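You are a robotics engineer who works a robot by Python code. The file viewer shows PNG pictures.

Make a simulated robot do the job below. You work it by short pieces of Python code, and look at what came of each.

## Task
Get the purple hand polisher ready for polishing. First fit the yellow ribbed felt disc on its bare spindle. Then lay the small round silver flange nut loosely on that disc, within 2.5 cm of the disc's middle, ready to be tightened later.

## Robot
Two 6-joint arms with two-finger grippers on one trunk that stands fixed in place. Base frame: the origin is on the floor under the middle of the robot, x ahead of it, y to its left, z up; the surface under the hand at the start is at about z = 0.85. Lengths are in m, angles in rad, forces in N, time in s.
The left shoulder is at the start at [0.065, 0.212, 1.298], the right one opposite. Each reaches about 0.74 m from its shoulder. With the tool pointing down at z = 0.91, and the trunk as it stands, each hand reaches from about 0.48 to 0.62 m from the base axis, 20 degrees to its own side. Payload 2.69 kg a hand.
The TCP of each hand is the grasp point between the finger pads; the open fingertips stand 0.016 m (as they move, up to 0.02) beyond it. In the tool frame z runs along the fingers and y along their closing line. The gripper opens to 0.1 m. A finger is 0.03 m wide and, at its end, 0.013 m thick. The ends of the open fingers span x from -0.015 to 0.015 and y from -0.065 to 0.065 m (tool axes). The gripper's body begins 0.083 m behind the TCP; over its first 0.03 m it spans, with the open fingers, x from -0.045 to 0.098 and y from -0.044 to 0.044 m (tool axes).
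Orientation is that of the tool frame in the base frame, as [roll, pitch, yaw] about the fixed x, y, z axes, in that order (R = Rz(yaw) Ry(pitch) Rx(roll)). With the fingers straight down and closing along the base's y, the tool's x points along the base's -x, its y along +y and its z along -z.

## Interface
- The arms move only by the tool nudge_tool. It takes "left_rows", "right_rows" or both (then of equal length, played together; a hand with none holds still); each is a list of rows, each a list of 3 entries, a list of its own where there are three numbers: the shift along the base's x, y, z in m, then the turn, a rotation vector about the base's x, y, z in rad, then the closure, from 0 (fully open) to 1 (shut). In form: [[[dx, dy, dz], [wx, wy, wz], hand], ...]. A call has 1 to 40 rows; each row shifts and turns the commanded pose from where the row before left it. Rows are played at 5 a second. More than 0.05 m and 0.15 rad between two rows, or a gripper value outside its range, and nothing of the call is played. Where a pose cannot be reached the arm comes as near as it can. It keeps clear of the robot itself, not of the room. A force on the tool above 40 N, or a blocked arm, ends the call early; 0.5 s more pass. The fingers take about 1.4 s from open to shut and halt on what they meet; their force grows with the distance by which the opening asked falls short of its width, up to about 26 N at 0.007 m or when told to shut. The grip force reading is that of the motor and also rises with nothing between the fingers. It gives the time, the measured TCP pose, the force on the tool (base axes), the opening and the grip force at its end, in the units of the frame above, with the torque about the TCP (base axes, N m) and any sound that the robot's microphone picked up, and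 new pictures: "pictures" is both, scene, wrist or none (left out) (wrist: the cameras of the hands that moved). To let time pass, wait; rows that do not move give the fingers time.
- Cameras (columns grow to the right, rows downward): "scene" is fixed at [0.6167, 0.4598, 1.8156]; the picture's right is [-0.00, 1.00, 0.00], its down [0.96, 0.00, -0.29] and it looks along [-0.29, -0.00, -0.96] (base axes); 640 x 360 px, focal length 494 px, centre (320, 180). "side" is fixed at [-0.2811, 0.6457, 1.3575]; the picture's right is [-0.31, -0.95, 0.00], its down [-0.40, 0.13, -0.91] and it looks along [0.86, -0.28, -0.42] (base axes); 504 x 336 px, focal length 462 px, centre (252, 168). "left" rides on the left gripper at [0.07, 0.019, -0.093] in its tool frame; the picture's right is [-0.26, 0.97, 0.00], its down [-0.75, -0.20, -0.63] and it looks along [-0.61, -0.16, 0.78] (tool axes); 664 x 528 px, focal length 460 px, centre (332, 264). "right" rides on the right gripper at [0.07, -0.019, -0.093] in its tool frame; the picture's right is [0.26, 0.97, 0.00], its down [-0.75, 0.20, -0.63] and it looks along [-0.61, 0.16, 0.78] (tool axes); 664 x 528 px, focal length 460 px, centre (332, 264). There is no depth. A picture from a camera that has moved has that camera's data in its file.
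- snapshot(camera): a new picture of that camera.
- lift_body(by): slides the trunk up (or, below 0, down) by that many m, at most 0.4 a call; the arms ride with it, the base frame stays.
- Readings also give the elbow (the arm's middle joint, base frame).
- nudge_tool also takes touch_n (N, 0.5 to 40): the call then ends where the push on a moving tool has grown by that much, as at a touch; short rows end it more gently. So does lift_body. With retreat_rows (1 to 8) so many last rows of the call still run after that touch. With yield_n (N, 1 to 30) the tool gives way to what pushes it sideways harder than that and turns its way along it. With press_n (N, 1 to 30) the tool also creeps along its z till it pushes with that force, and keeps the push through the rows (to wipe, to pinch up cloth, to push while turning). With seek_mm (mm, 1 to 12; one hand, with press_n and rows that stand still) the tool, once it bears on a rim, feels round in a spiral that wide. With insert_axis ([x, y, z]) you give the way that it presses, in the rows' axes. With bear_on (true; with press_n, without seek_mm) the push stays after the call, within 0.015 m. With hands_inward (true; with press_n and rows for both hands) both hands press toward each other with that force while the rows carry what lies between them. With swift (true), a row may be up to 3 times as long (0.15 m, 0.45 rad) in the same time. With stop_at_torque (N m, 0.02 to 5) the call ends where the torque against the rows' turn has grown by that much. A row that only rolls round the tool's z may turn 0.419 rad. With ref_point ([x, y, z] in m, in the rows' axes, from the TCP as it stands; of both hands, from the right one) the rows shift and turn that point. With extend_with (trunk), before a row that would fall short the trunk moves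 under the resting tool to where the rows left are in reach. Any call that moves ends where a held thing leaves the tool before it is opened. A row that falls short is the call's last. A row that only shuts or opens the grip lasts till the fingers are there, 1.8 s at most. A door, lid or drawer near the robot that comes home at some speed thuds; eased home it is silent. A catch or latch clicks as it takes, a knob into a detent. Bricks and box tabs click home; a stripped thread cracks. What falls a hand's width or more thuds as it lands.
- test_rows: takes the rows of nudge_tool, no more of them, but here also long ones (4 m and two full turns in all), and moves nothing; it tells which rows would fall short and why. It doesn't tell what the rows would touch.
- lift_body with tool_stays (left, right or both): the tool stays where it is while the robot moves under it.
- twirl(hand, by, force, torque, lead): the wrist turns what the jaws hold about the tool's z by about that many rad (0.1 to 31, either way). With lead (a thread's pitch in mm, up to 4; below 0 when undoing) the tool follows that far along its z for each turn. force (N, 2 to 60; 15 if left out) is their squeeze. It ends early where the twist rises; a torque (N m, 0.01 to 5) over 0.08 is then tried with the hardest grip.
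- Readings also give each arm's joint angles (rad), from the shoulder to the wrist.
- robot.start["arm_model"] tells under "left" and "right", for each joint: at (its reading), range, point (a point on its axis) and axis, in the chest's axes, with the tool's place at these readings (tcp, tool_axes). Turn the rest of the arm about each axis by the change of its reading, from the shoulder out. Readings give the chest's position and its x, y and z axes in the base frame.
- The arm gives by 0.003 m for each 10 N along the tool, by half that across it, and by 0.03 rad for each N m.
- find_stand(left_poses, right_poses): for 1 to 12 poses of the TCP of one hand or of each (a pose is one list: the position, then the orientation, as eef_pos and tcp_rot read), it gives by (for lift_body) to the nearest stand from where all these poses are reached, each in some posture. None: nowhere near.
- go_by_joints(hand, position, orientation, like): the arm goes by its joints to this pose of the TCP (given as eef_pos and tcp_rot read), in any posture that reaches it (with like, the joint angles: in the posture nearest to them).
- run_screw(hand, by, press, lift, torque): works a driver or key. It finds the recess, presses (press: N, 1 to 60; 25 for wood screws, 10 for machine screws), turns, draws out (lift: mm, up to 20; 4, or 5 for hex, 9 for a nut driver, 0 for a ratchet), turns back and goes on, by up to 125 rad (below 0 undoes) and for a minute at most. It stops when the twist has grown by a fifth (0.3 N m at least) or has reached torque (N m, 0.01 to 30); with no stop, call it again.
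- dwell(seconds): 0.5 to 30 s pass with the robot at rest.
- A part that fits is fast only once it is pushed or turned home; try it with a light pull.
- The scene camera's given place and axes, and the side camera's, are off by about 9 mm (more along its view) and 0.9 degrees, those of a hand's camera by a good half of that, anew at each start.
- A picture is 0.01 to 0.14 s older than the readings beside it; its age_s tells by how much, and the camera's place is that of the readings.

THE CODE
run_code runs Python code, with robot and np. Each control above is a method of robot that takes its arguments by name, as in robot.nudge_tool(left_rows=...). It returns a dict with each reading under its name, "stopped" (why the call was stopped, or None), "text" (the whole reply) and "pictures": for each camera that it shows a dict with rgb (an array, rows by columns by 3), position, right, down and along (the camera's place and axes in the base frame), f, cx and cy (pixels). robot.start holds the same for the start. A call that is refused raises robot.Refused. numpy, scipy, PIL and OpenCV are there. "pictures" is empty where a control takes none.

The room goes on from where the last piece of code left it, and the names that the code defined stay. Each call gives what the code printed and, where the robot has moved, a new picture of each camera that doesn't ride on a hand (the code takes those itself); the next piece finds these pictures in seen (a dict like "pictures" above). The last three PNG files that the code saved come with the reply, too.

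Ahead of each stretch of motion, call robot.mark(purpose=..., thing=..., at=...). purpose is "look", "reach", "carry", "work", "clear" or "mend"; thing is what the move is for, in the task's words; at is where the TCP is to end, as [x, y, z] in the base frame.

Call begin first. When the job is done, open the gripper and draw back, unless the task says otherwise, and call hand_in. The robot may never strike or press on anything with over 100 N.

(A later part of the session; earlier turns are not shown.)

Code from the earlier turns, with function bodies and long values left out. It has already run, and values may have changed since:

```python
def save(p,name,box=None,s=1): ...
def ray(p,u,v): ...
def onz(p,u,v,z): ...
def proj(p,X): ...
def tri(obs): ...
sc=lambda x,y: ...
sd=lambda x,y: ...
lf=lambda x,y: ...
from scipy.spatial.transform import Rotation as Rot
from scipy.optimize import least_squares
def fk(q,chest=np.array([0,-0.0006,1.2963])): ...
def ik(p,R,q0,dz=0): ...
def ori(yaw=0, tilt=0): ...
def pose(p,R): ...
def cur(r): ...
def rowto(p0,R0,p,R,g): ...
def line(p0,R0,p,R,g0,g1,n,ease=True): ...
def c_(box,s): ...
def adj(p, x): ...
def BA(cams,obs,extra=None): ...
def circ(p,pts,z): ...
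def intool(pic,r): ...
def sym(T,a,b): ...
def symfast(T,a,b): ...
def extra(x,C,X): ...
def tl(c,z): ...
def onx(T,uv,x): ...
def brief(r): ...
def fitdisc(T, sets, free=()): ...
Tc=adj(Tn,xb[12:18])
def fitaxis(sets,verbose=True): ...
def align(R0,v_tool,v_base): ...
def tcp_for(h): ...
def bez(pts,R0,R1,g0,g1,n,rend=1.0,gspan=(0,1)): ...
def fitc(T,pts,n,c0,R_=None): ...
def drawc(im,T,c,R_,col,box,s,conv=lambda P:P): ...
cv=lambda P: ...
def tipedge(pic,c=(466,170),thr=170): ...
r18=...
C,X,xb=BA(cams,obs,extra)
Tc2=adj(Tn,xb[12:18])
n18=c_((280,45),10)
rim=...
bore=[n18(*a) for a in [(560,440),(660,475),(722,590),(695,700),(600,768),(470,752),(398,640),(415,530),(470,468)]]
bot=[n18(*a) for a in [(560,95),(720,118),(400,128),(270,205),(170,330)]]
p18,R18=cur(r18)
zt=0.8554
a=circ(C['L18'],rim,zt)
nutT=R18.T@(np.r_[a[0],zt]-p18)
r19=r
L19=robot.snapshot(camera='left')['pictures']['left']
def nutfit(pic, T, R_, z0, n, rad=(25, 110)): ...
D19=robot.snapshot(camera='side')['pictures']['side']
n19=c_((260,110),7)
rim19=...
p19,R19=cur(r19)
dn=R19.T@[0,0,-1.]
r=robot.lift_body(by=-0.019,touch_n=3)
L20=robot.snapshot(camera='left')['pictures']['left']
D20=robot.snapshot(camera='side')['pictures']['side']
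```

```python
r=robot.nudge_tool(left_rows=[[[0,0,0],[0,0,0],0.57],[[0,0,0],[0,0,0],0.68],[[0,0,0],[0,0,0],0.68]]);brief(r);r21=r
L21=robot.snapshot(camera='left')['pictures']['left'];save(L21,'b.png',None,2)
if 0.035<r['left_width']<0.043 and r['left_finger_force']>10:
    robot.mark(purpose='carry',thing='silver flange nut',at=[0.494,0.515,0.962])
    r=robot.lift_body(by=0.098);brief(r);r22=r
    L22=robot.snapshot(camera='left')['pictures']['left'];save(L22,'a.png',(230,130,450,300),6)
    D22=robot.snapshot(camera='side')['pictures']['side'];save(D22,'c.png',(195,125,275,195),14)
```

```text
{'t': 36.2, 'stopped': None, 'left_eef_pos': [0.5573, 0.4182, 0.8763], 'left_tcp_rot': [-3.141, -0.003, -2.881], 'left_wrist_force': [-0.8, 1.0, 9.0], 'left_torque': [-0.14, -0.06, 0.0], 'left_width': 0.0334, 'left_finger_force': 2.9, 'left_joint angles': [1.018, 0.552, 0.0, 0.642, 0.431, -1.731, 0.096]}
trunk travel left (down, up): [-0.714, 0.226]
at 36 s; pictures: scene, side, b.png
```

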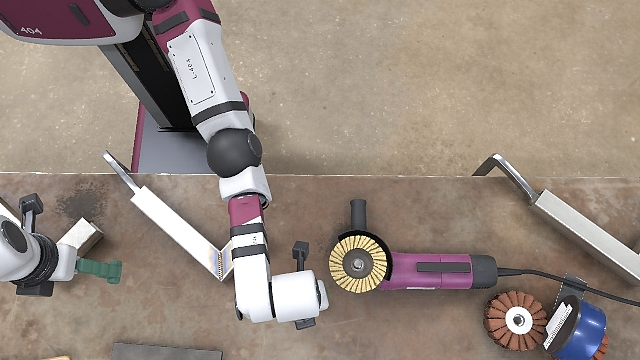

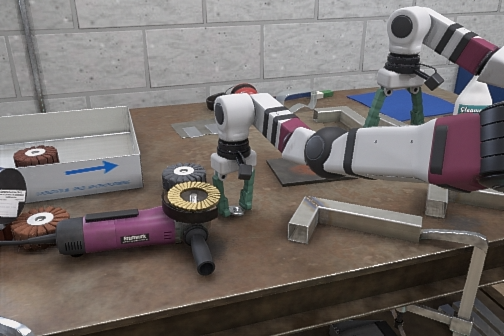

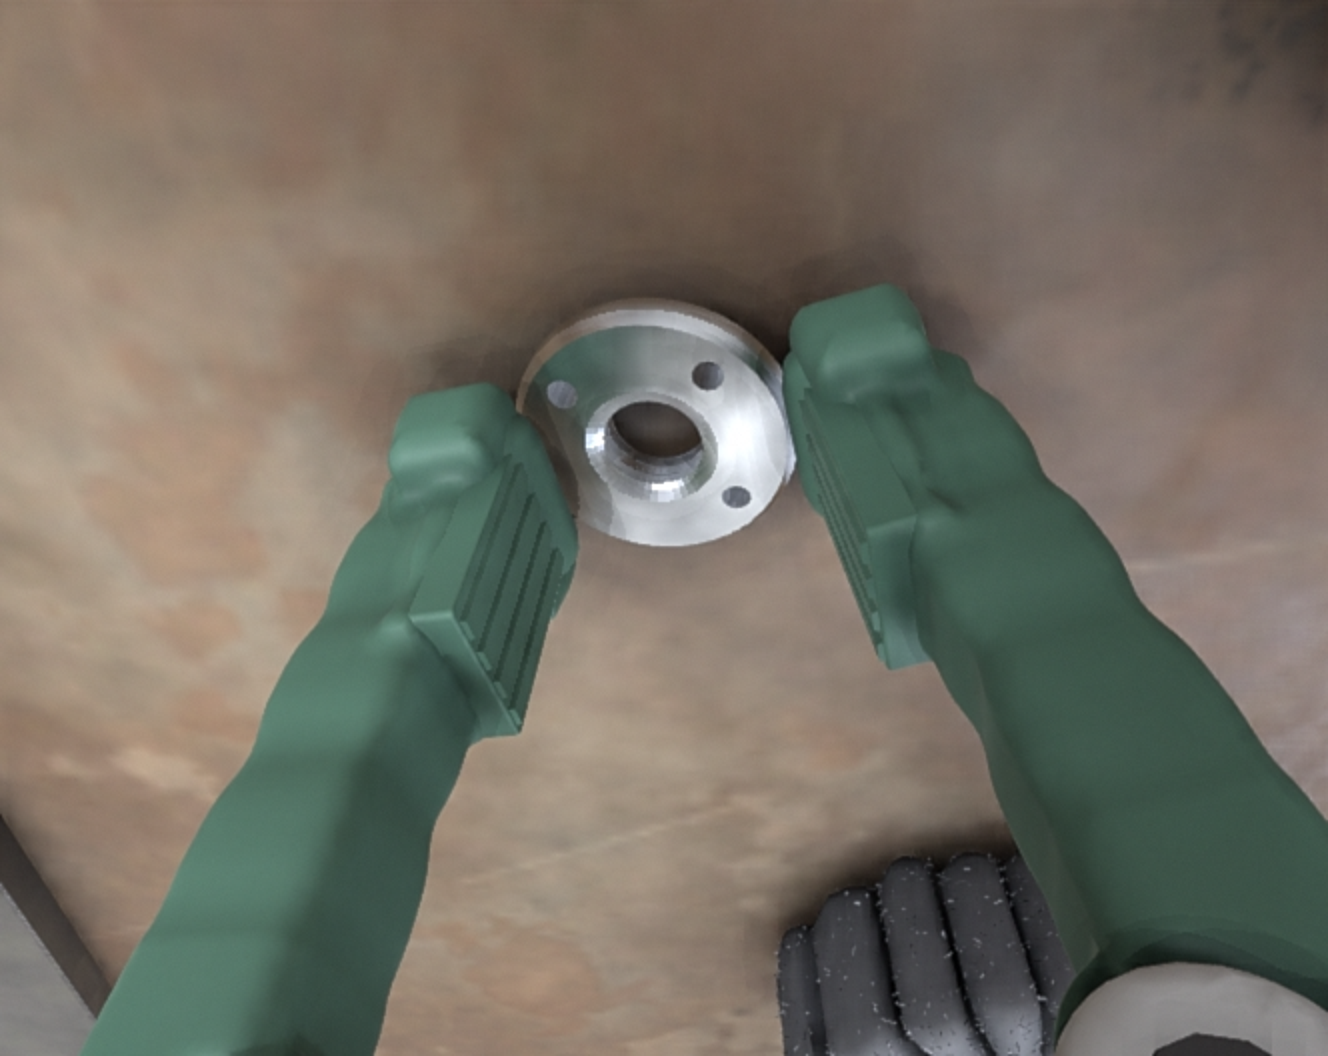

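```python
save(L21,'a.png',(230,130,450,300),6)
save(L20,'b.png',(230,130,450,300),6)
D21=robot.snapshot(camera='side')['pictures']['side'];save(D21,'c.png',(210,190,260,228),24)
```

```text
at 36 s; pictures: a.png, b.png, c.png
```

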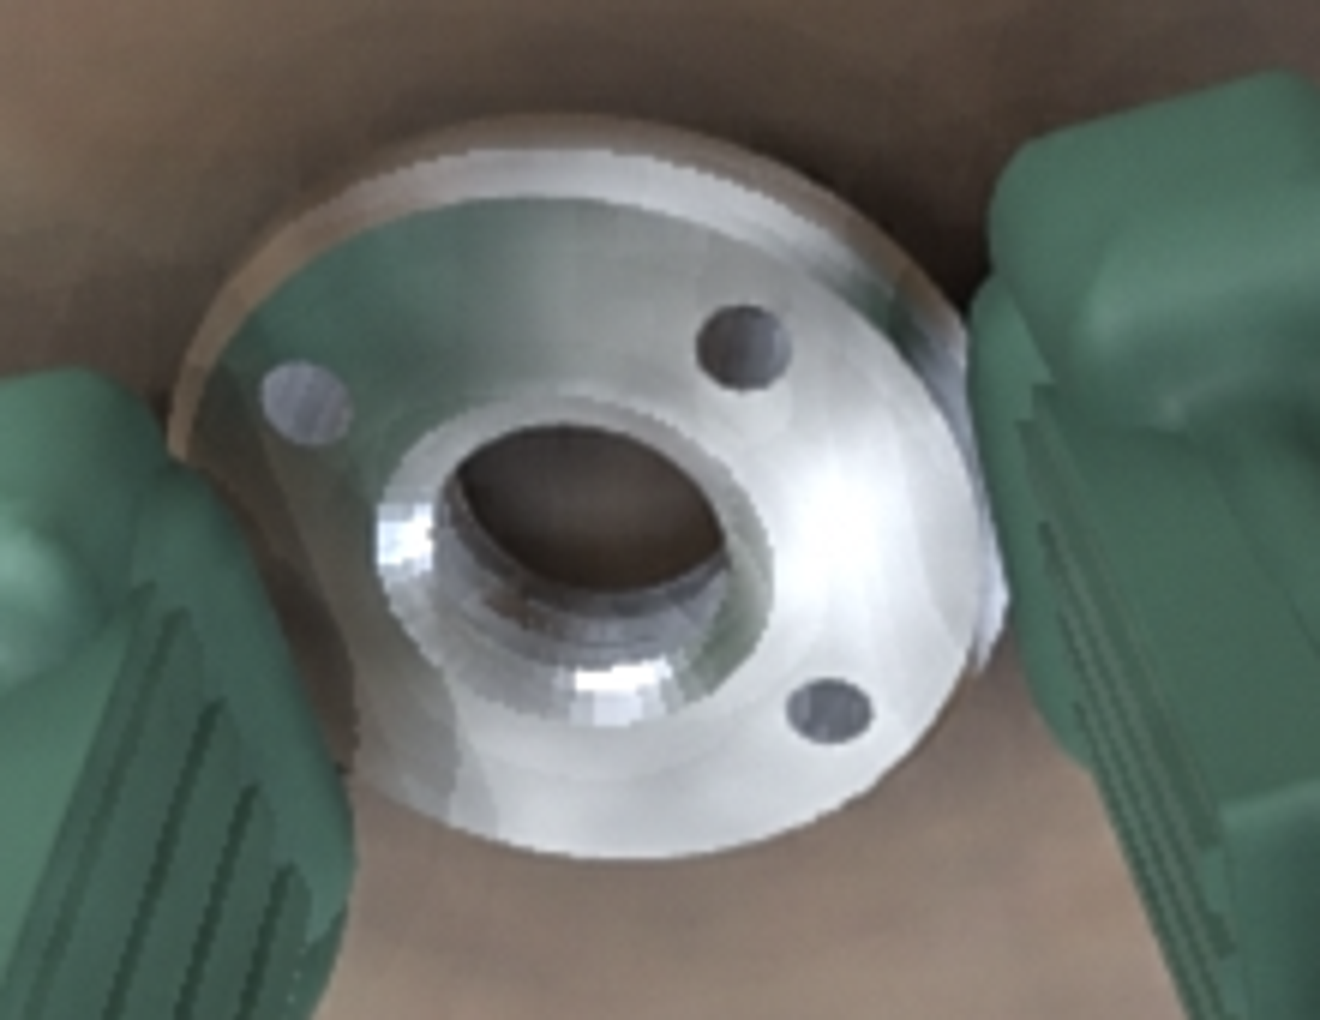

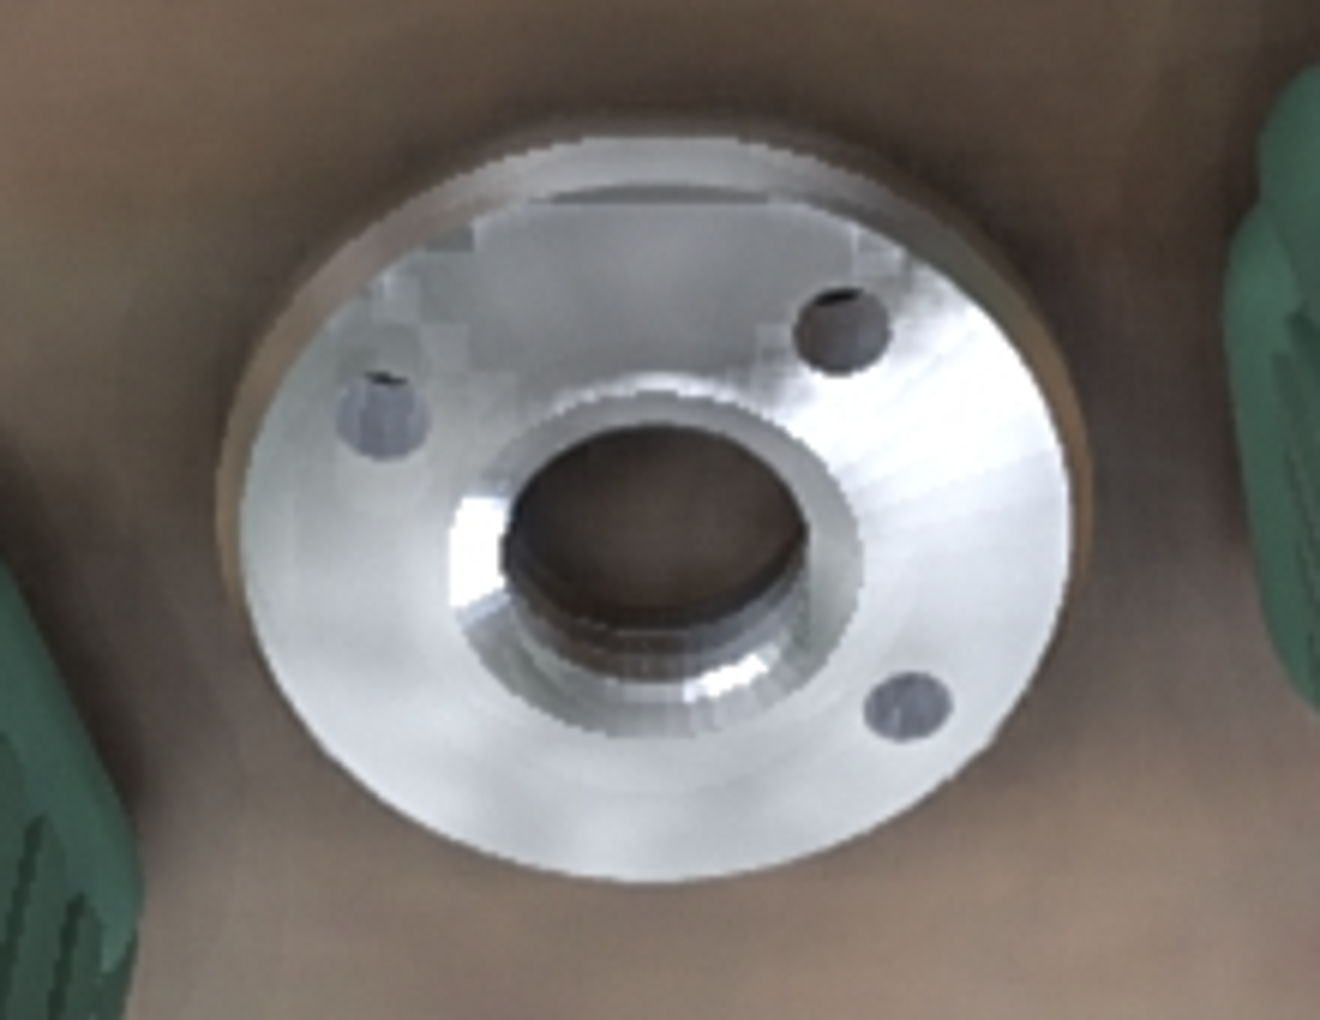

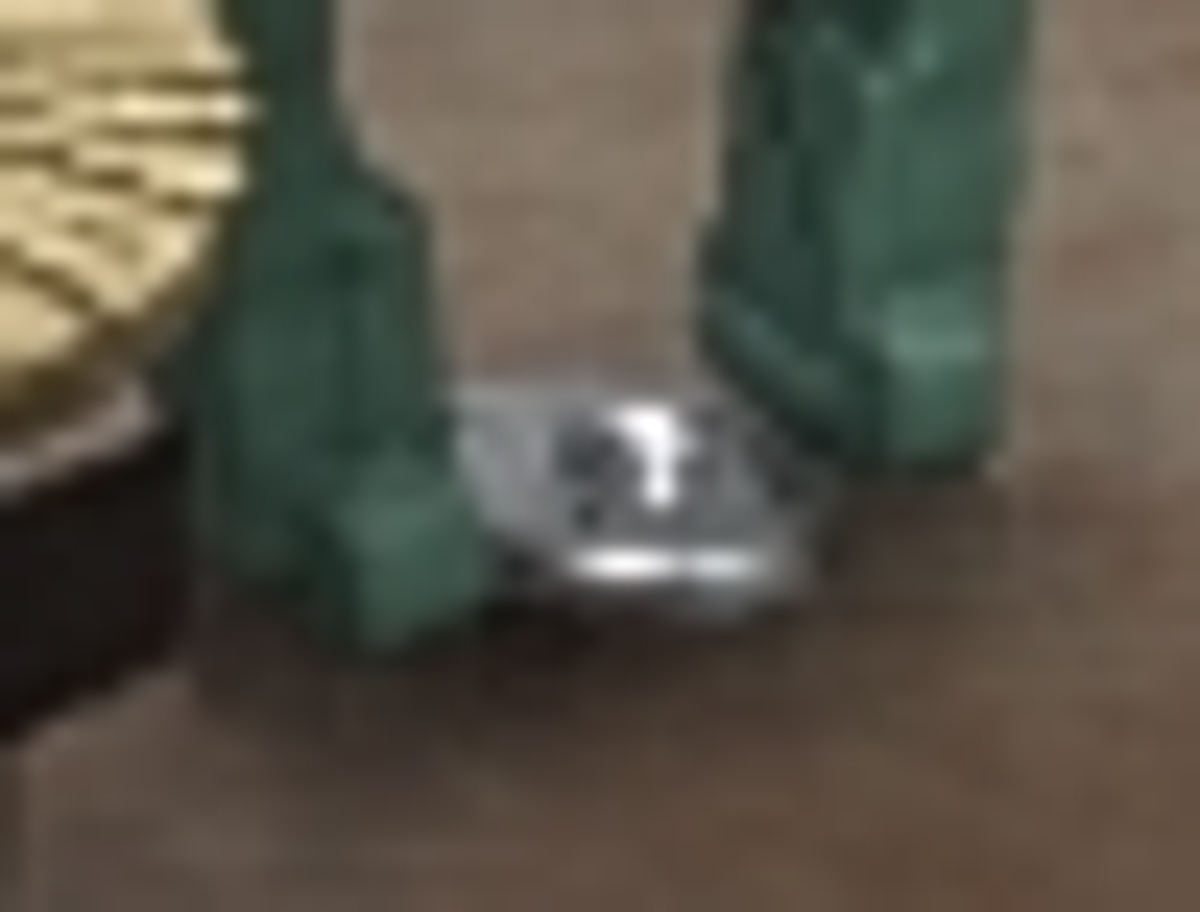

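```python
n20=c_((230,130),6)
rim20=[n20(*a) for a in [(660,184),(830,218),(970,305),(1055,430),(1072,540),(1030,690),(920,805),(790,865),(650,883),(490,858),(340,772),(255,640),(240,540),(280,400),(400,258),(520,203)]]
rim21=[n20(*a) for a in [(530,196),(690,220),(830,293),(935,400),(985,550),(960,695),(880,785),(760,842),(620,859),(470,832),(360,775),(187,450),(215,365),(300,272),(410,215)]]
ch20=[n20(*a) for a in [(660,135),(830,165),(980,255),(490,163),(340,250),(240,385),(216,490),(1093,480)]]
ch21=[n20(*a) for a in [(530,148),(690,170),(830,245),(400,165),(280,235),(190,345),(168,430)]]
bo21=[n20(*a) for a in [(545,112),(700,130),(850,208),(940,298)]]
bo20=[n20(*a) for a in [(660,105),(830,135)]]
def fitring(T,pts,R_,x0):
    def f(x):
        n=Rot.from_rotvec([x[3],x[4],0]).apply([0,0,1.]);res=[]
        for a in pts:
            o,d=ray(T,*a);P=o+d*((x[:3]-o)@n)/(d@n);res.append(np.linalg.norm(P-x[:3])-R_)
        return np.array(res)*1e3
    s=least_squares(f,x0,x_scale=0.01);return s.x,np.std(s.fun)
def radii(T,x,pts,h):
    n=Rot.from_rotvec([x[3],x[4],0]).apply([0,0,1.]);c=x[:3]+h*n;out=[]
    for a in pts:
        o,d=ray(T,*a);P=o+d*((c-o)@n)/(d@n);out.append(np.linalg.norm(P-c))
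    return np.round(np.array(out)*1e3,1)
x20,e=fitring(Tc,rim20,0.0192,[0,0,0.015,0,0]);print(np.round(x20,4),e)
x21,e=fitring(Tc,rim21,0.0192,[0,0,0.015,-0.2,0]);print(np.round(x21,4),e)
for h in(0.0005,0.001,0.0015,0.002):print('chamfer',h,radii(Tc,x20,ch20,h),radii(Tc,x21,ch21,h))
for h in(0.003,0.004,0.005,0.006):print('bottom',h,radii(Tc,x20,bo20,h),radii(Tc,x21,bo21,h))
```

```text
[-0.0001  0.0006  0.014   0.0038 -0.0031] 0.11560725927361548
[-0.0006 -0.0031  0.0168 -0.1716  0.011 ] 0.07316086916680241
chamfer 0.0005 [21.2 21.1 20.9 21.2 21.  20.7 20.4 20.3] [21.2 21.3 20.8 21.3 20.8 20.6 20.4]
chamfer 0.001 [21.  20.9 20.7 21.  20.8 20.7 20.4 20.4] [21.  21.  20.5 21.1 20.7 20.6 20.5]
chamfer 0.0015 [20.8 20.7 20.6 20.8 20.7 20.6 20.5 20.4] [20.7 20.7 20.2 20.9 20.6 20.6 20.6]
chamfer 0.002 [20.5 20.5 20.5 20.6 20.5 20.6 20.5 20.4] [20.5 20.4 20.  20.7 20.4 20.7 20.7]
bottom 0.003 [21.4 21.3] [21.6 21.8 21.5 21.1]
bottom 0.004 [21.  20.9] [21.1 21.3 20.9 20.6]
bottom 0.005 [20.5 20.5] [20.6 20.7 20.4 20.2]
bottom 0.006 [20.1 20.1] [20.1 20.2 19.9 19.8]
at 36 s; pictures: none, as the robot has not moved
```

```python
robot.mark(purpose='mend',thing='silver flange nut',at=[0.558,0.416,0.870])
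r=robot.nudge_tool(left_rows=[[[0,0,0.003],[0,0,0],0.68],[[0,0,0.0015],[0,0,0],0.6],[[0,0,0],[0,0,0],0.47],[[0,0,0],[0,0,0],0.47]]);brief(r);r22=r
L22=robot.snapshot(camera='left')['pictures']['left'];save(L22,'a.png',(230,130,450,300),6)
D22=robot.snapshot(camera='side')['pictures']['side'];save(D22,'c.png',(210,190,260,228),24)
```

```text
{'t': 37.3, 'stopped': None, 'left_eef_pos': [0.5584, 0.4176, 0.8742], 'left_tcp_rot': [3.136, -0.003, -2.883], 'left_wrist_force': [-1.1, -0.5, -0.4], 'left_torque': [-0.03, 0.01, 0.01], 'left_width': 0.053, 'left_finger_force': 0.1, 'left_joint angles': [0.995, 0.55, 0.0, 0.695, 0.429, -1.758, 0.112]}
trunk travel left (down, up): [-0.714, 0.226]
at 37 s; pictures: scene, side, a.png, c.png
```

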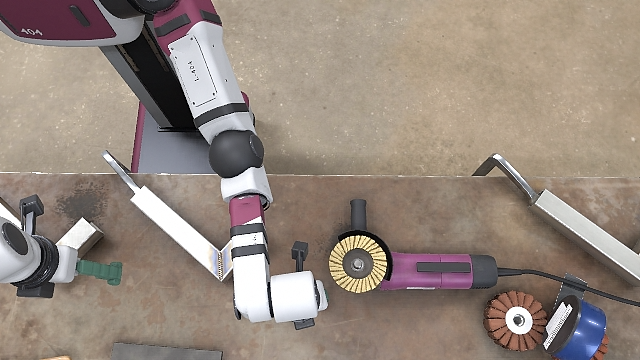

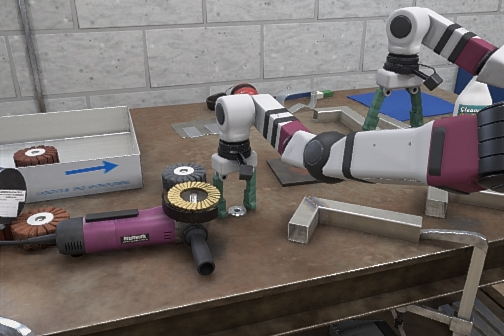

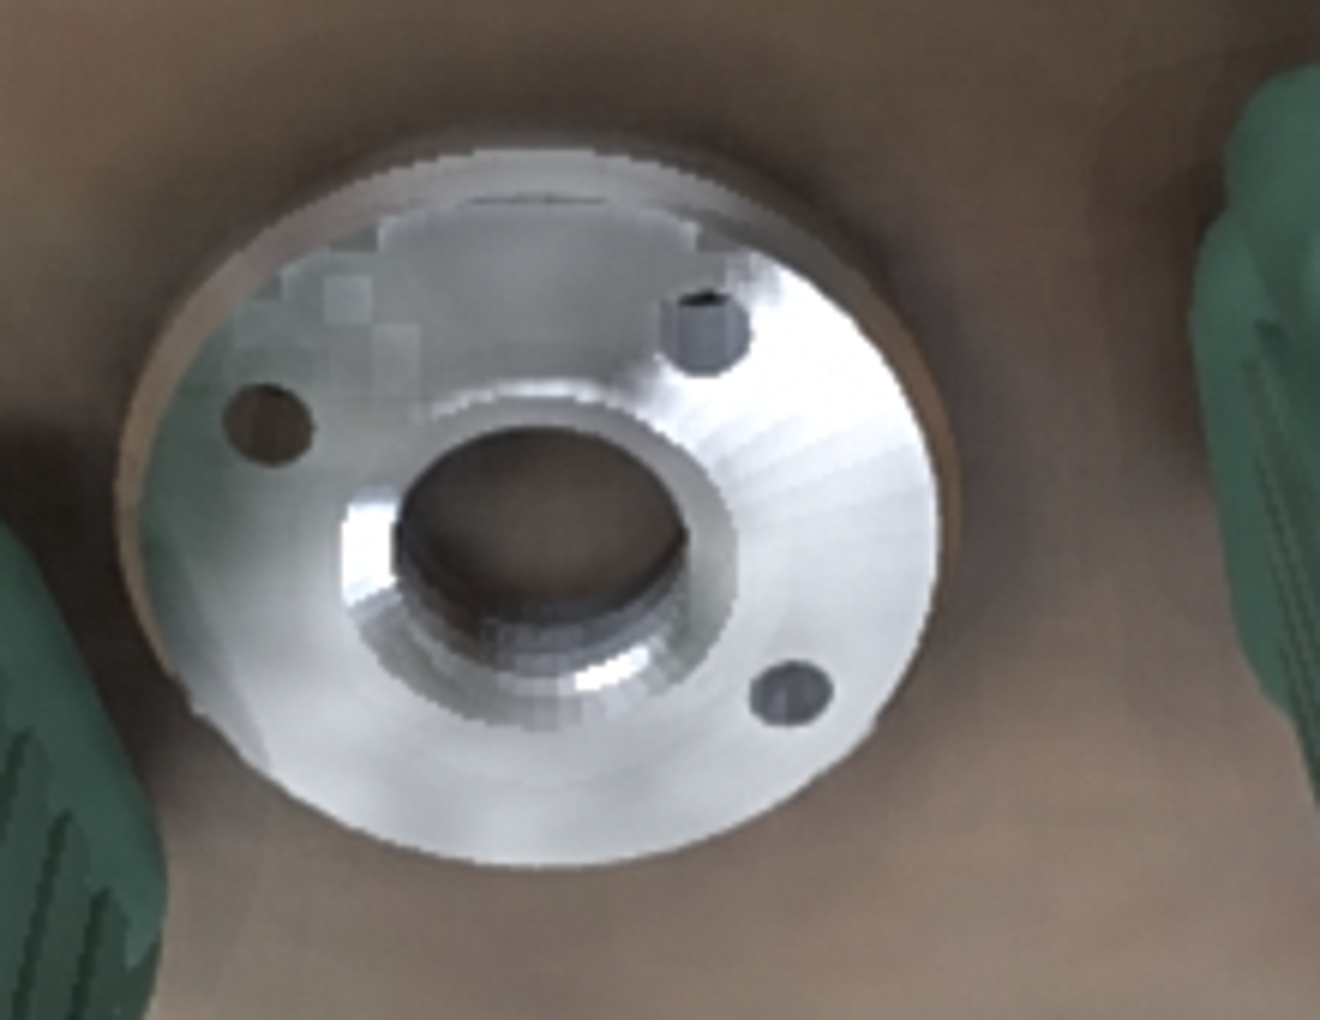

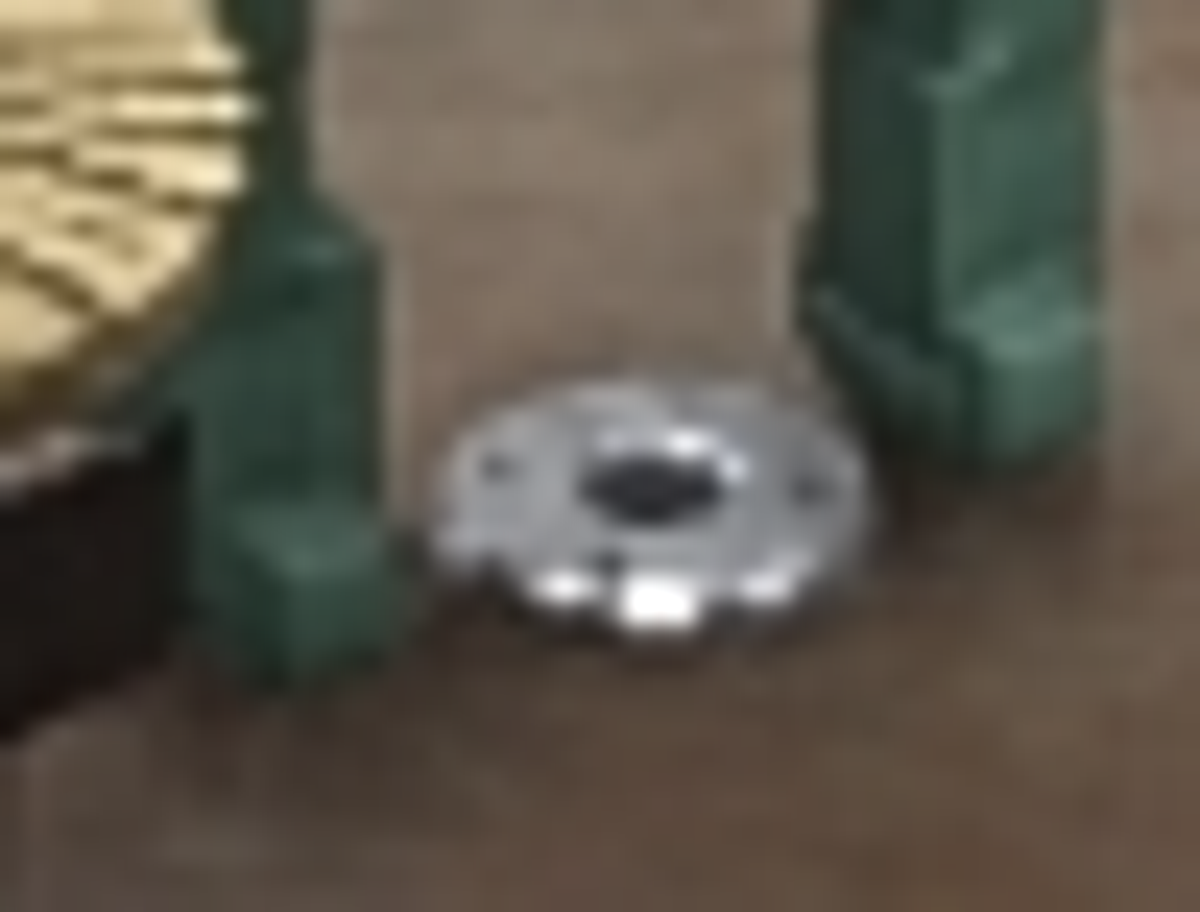

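```python
rim22=[n20(*a) for a in [(535,196),(700,225),(840,312),(920,430),(940,535),(900,680),(800,785),(670,848),(535,867),(380,840),(245,760),(155,630),(140,510),(180,385),(290,265),(410,212)]]
x22,e=fitring(Tc,rim22,0.0192,[0,0,0.015,0,0]);print(np.round(x22,4),e)
bb=[n20(*a) for a in [(660,628),(740,610),(580,615)]]
for h in (0.005,0.006,0.007,0.008):print('bore bottom',h,radii(Tc,x20,bb,h))
p22,R22=cur(r22)
sh=R22@[x22[0],x22[1]-0.0004,0];sh[2]=0;print(sh)
rows=[[list(map(float,sh*0.6)),[0.002,0,0],0.47],[list(map(float,sh*0.4+[0,0,-0.002])),[0,0,0],0.47]]+[[[0,0,-0.001],[0,0,0],0.47]]*9
r=robot.nudge_tool(left_rows=rows,touch_n=2.5);brief(r);r23=r
L23=robot.snapshot(camera='left')['pictures']['left'];save(L23,'a.png',(230,130,450,300),6)
D23=robot.snapshot(camera='side')['pictures']['side'];save(D23,'c.png',(210,190,260,228),24)
```

```text
[-0.0013 -0.0054  0.0185  0.0218  0.0063] 0.05418621567528991
bore bottom 0.005 [6.9 7.2 7. ]
bore bottom 0.006 [7.6 7.8 7.6]
bore bottom 0.007 [8.2 8.4 8.3]
bore bottom 0.008 [8.9 9.  8.9]
[ 0.00275498 -0.00522002  0.        ]
{'t': 39.4, 'stopped': "stopped in row 8 (left hand): the force on the tool changed by as much as was asked; the commanded pose now lies on the row's line, as far along as the tool got", 'left_eef_pos': [0.5619, 0.4136, 0.87], 'left_tcp_rot': [3.136, -0.003, -2.883], 'left_wrist_force': [0.4, -0.5, 1.1], 'left_torque': [-0.03, 0.01, -0.02], 'left_width': 0.053, 'left_finger_force': 0.1, 'left_joint angles': [1.018, 0.532, 0.0, 0.635, 0.415, -1.721, 0.106]}
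trunk travel left (down, up): [-0.713, 0.227]
stopped in row 8 (left hand): the force on the tool changed by as much as was asked; the commanded pose now lies on the row's line, as far along as the tool got
at 39 s; pictures: scene, side, a.png, c.png
```

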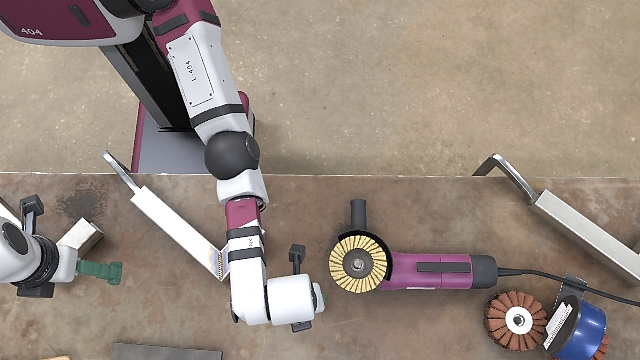

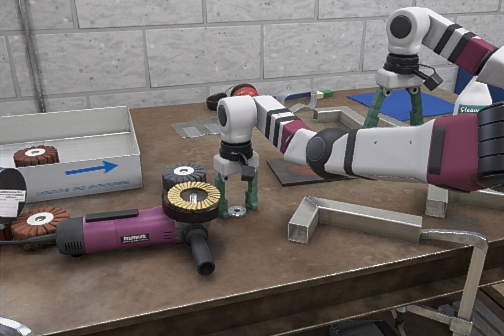

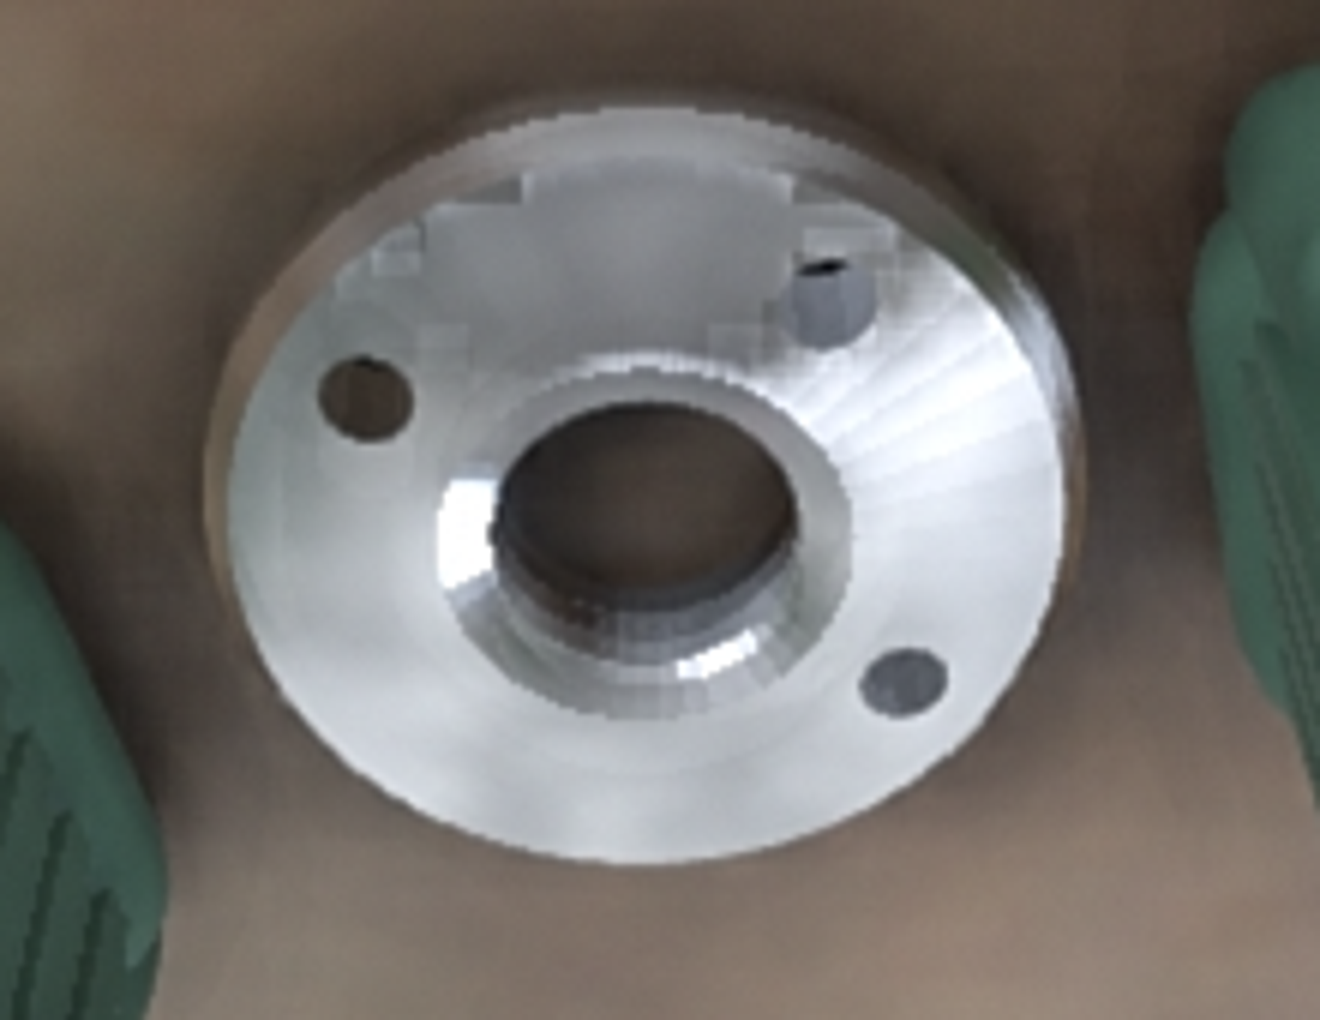

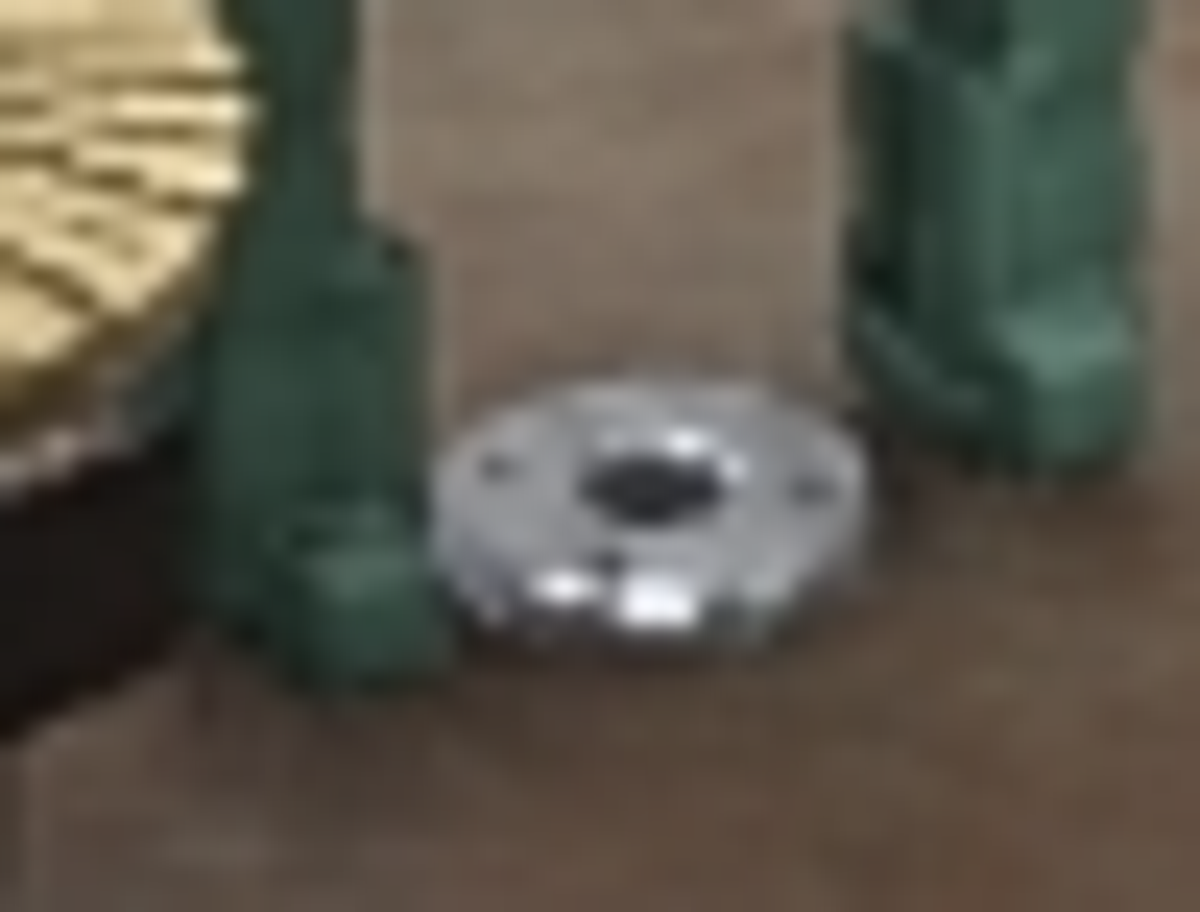

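```python
r=robot.nudge_tool(left_rows=[[[0,0,-0.0012],[0,0,0],0.53],[[0,0,0],[0,0,0],0.58],[[0,0,0],[0,0,0],0.62],[[0,0,0],[0,0,0],0.62],[[0,0,0],[0,0,0],0.62]]);brief(r);r24=r
L24=robot.snapshot(camera='left')['pictures']['left'];save(L24,'a.png',(230,130,450,300),6)
D24=robot.snapshot(camera='side')['pictures']['side'];save(D24,'c.png',(210,190,260,228),24)
```

```text
{'t': 41.7, 'stopped': None, 'left_eef_pos': [0.5614, 0.4137, 0.8698], 'left_tcp_rot': [3.135, -0.006, -2.884], 'left_wrist_force': [0.4, -0.1, 3.8], 'left_torque': [-0.08, -0.04, -0.01], 'left_width': 0.0393, 'left_finger_force': 2.9, 'left_joint angles': [1.023, 0.531, 0.0, 0.625, 0.41, -1.716, 0.103]}
trunk travel left (down, up): [-0.713, 0.227]
at 42 s; pictures: scene, side, a.png, c.png
```

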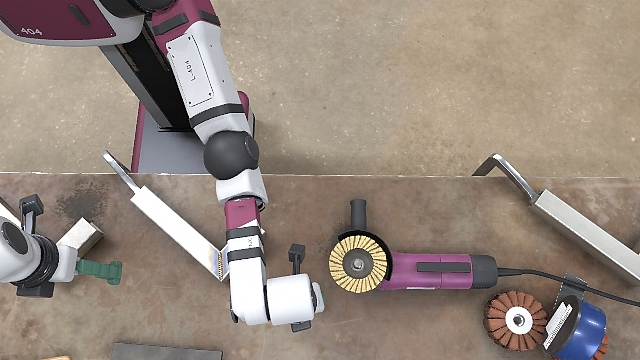

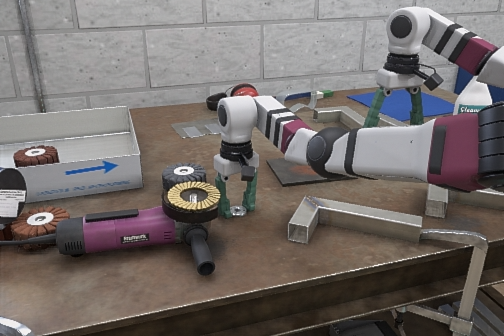

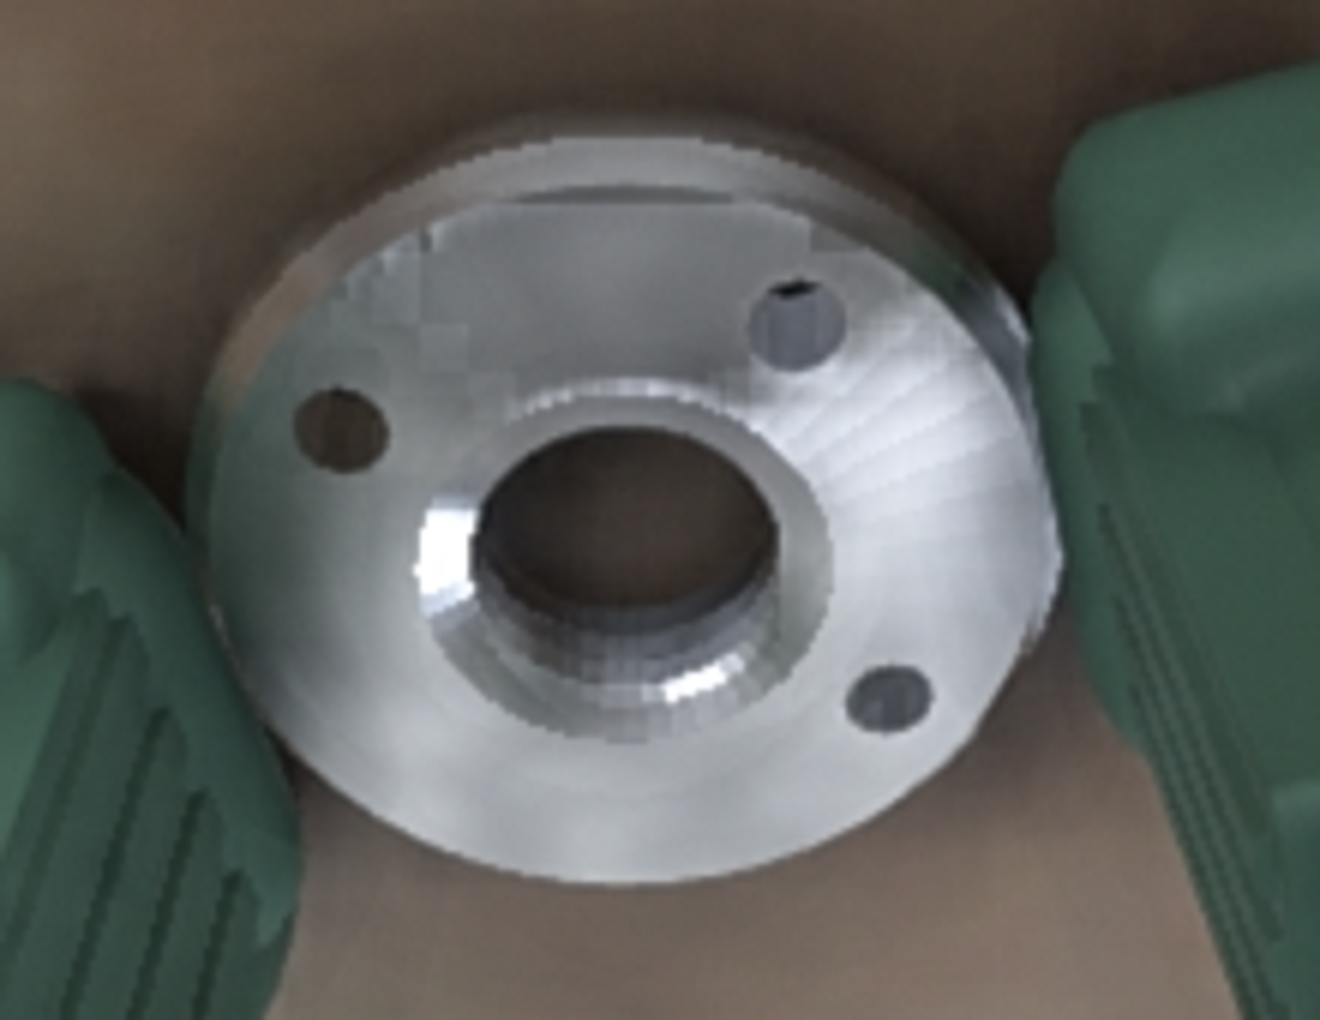

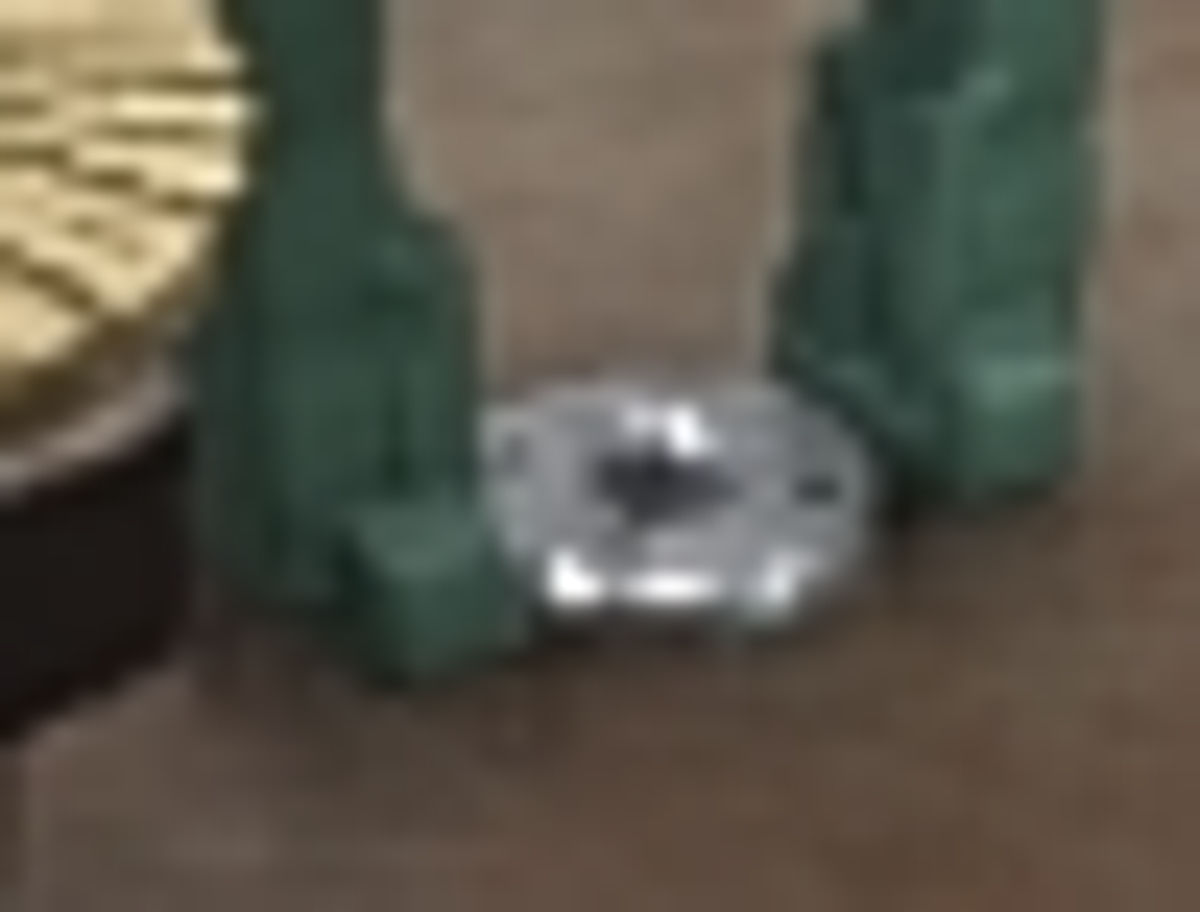

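```python
robot.mark(purpose='carry',thing='silver flange nut',at=[0.494,0.515,0.962])
r=robot.nudge_tool(left_rows=[[[0,0,s],[0,0,0],0.62] for s in (0.002,0.003,0.003,0.003)]);brief(r);r25=r
L25=robot.snapshot(camera='left')['pictures']['left'];save(L25,'a.png',(230,130,450,300),6)
D25=robot.snapshot(camera='side')['pictures']['side'];save(D25,'c.png',(210,190,260,228),24)
```

```text
{'t': 42.9, 'stopped': None, 'left_eef_pos': [0.5594, 0.4143, 0.879], 'left_tcp_rot': [3.132, -0.008, -2.883], 'left_wrist_force': [0.4, -1.0, -1.8], 'left_torque': [0.05, 0.0, 0.01], 'left_width': 0.0393, 'left_finger_force': 3.4, 'left_joint angles': [1.016, 0.541, 0.0, 0.677, 0.419, -1.763, 0.115]}
trunk travel left (down, up): [-0.713, 0.227]
at 43 s; pictures: scene, side, a.png, c.png
```

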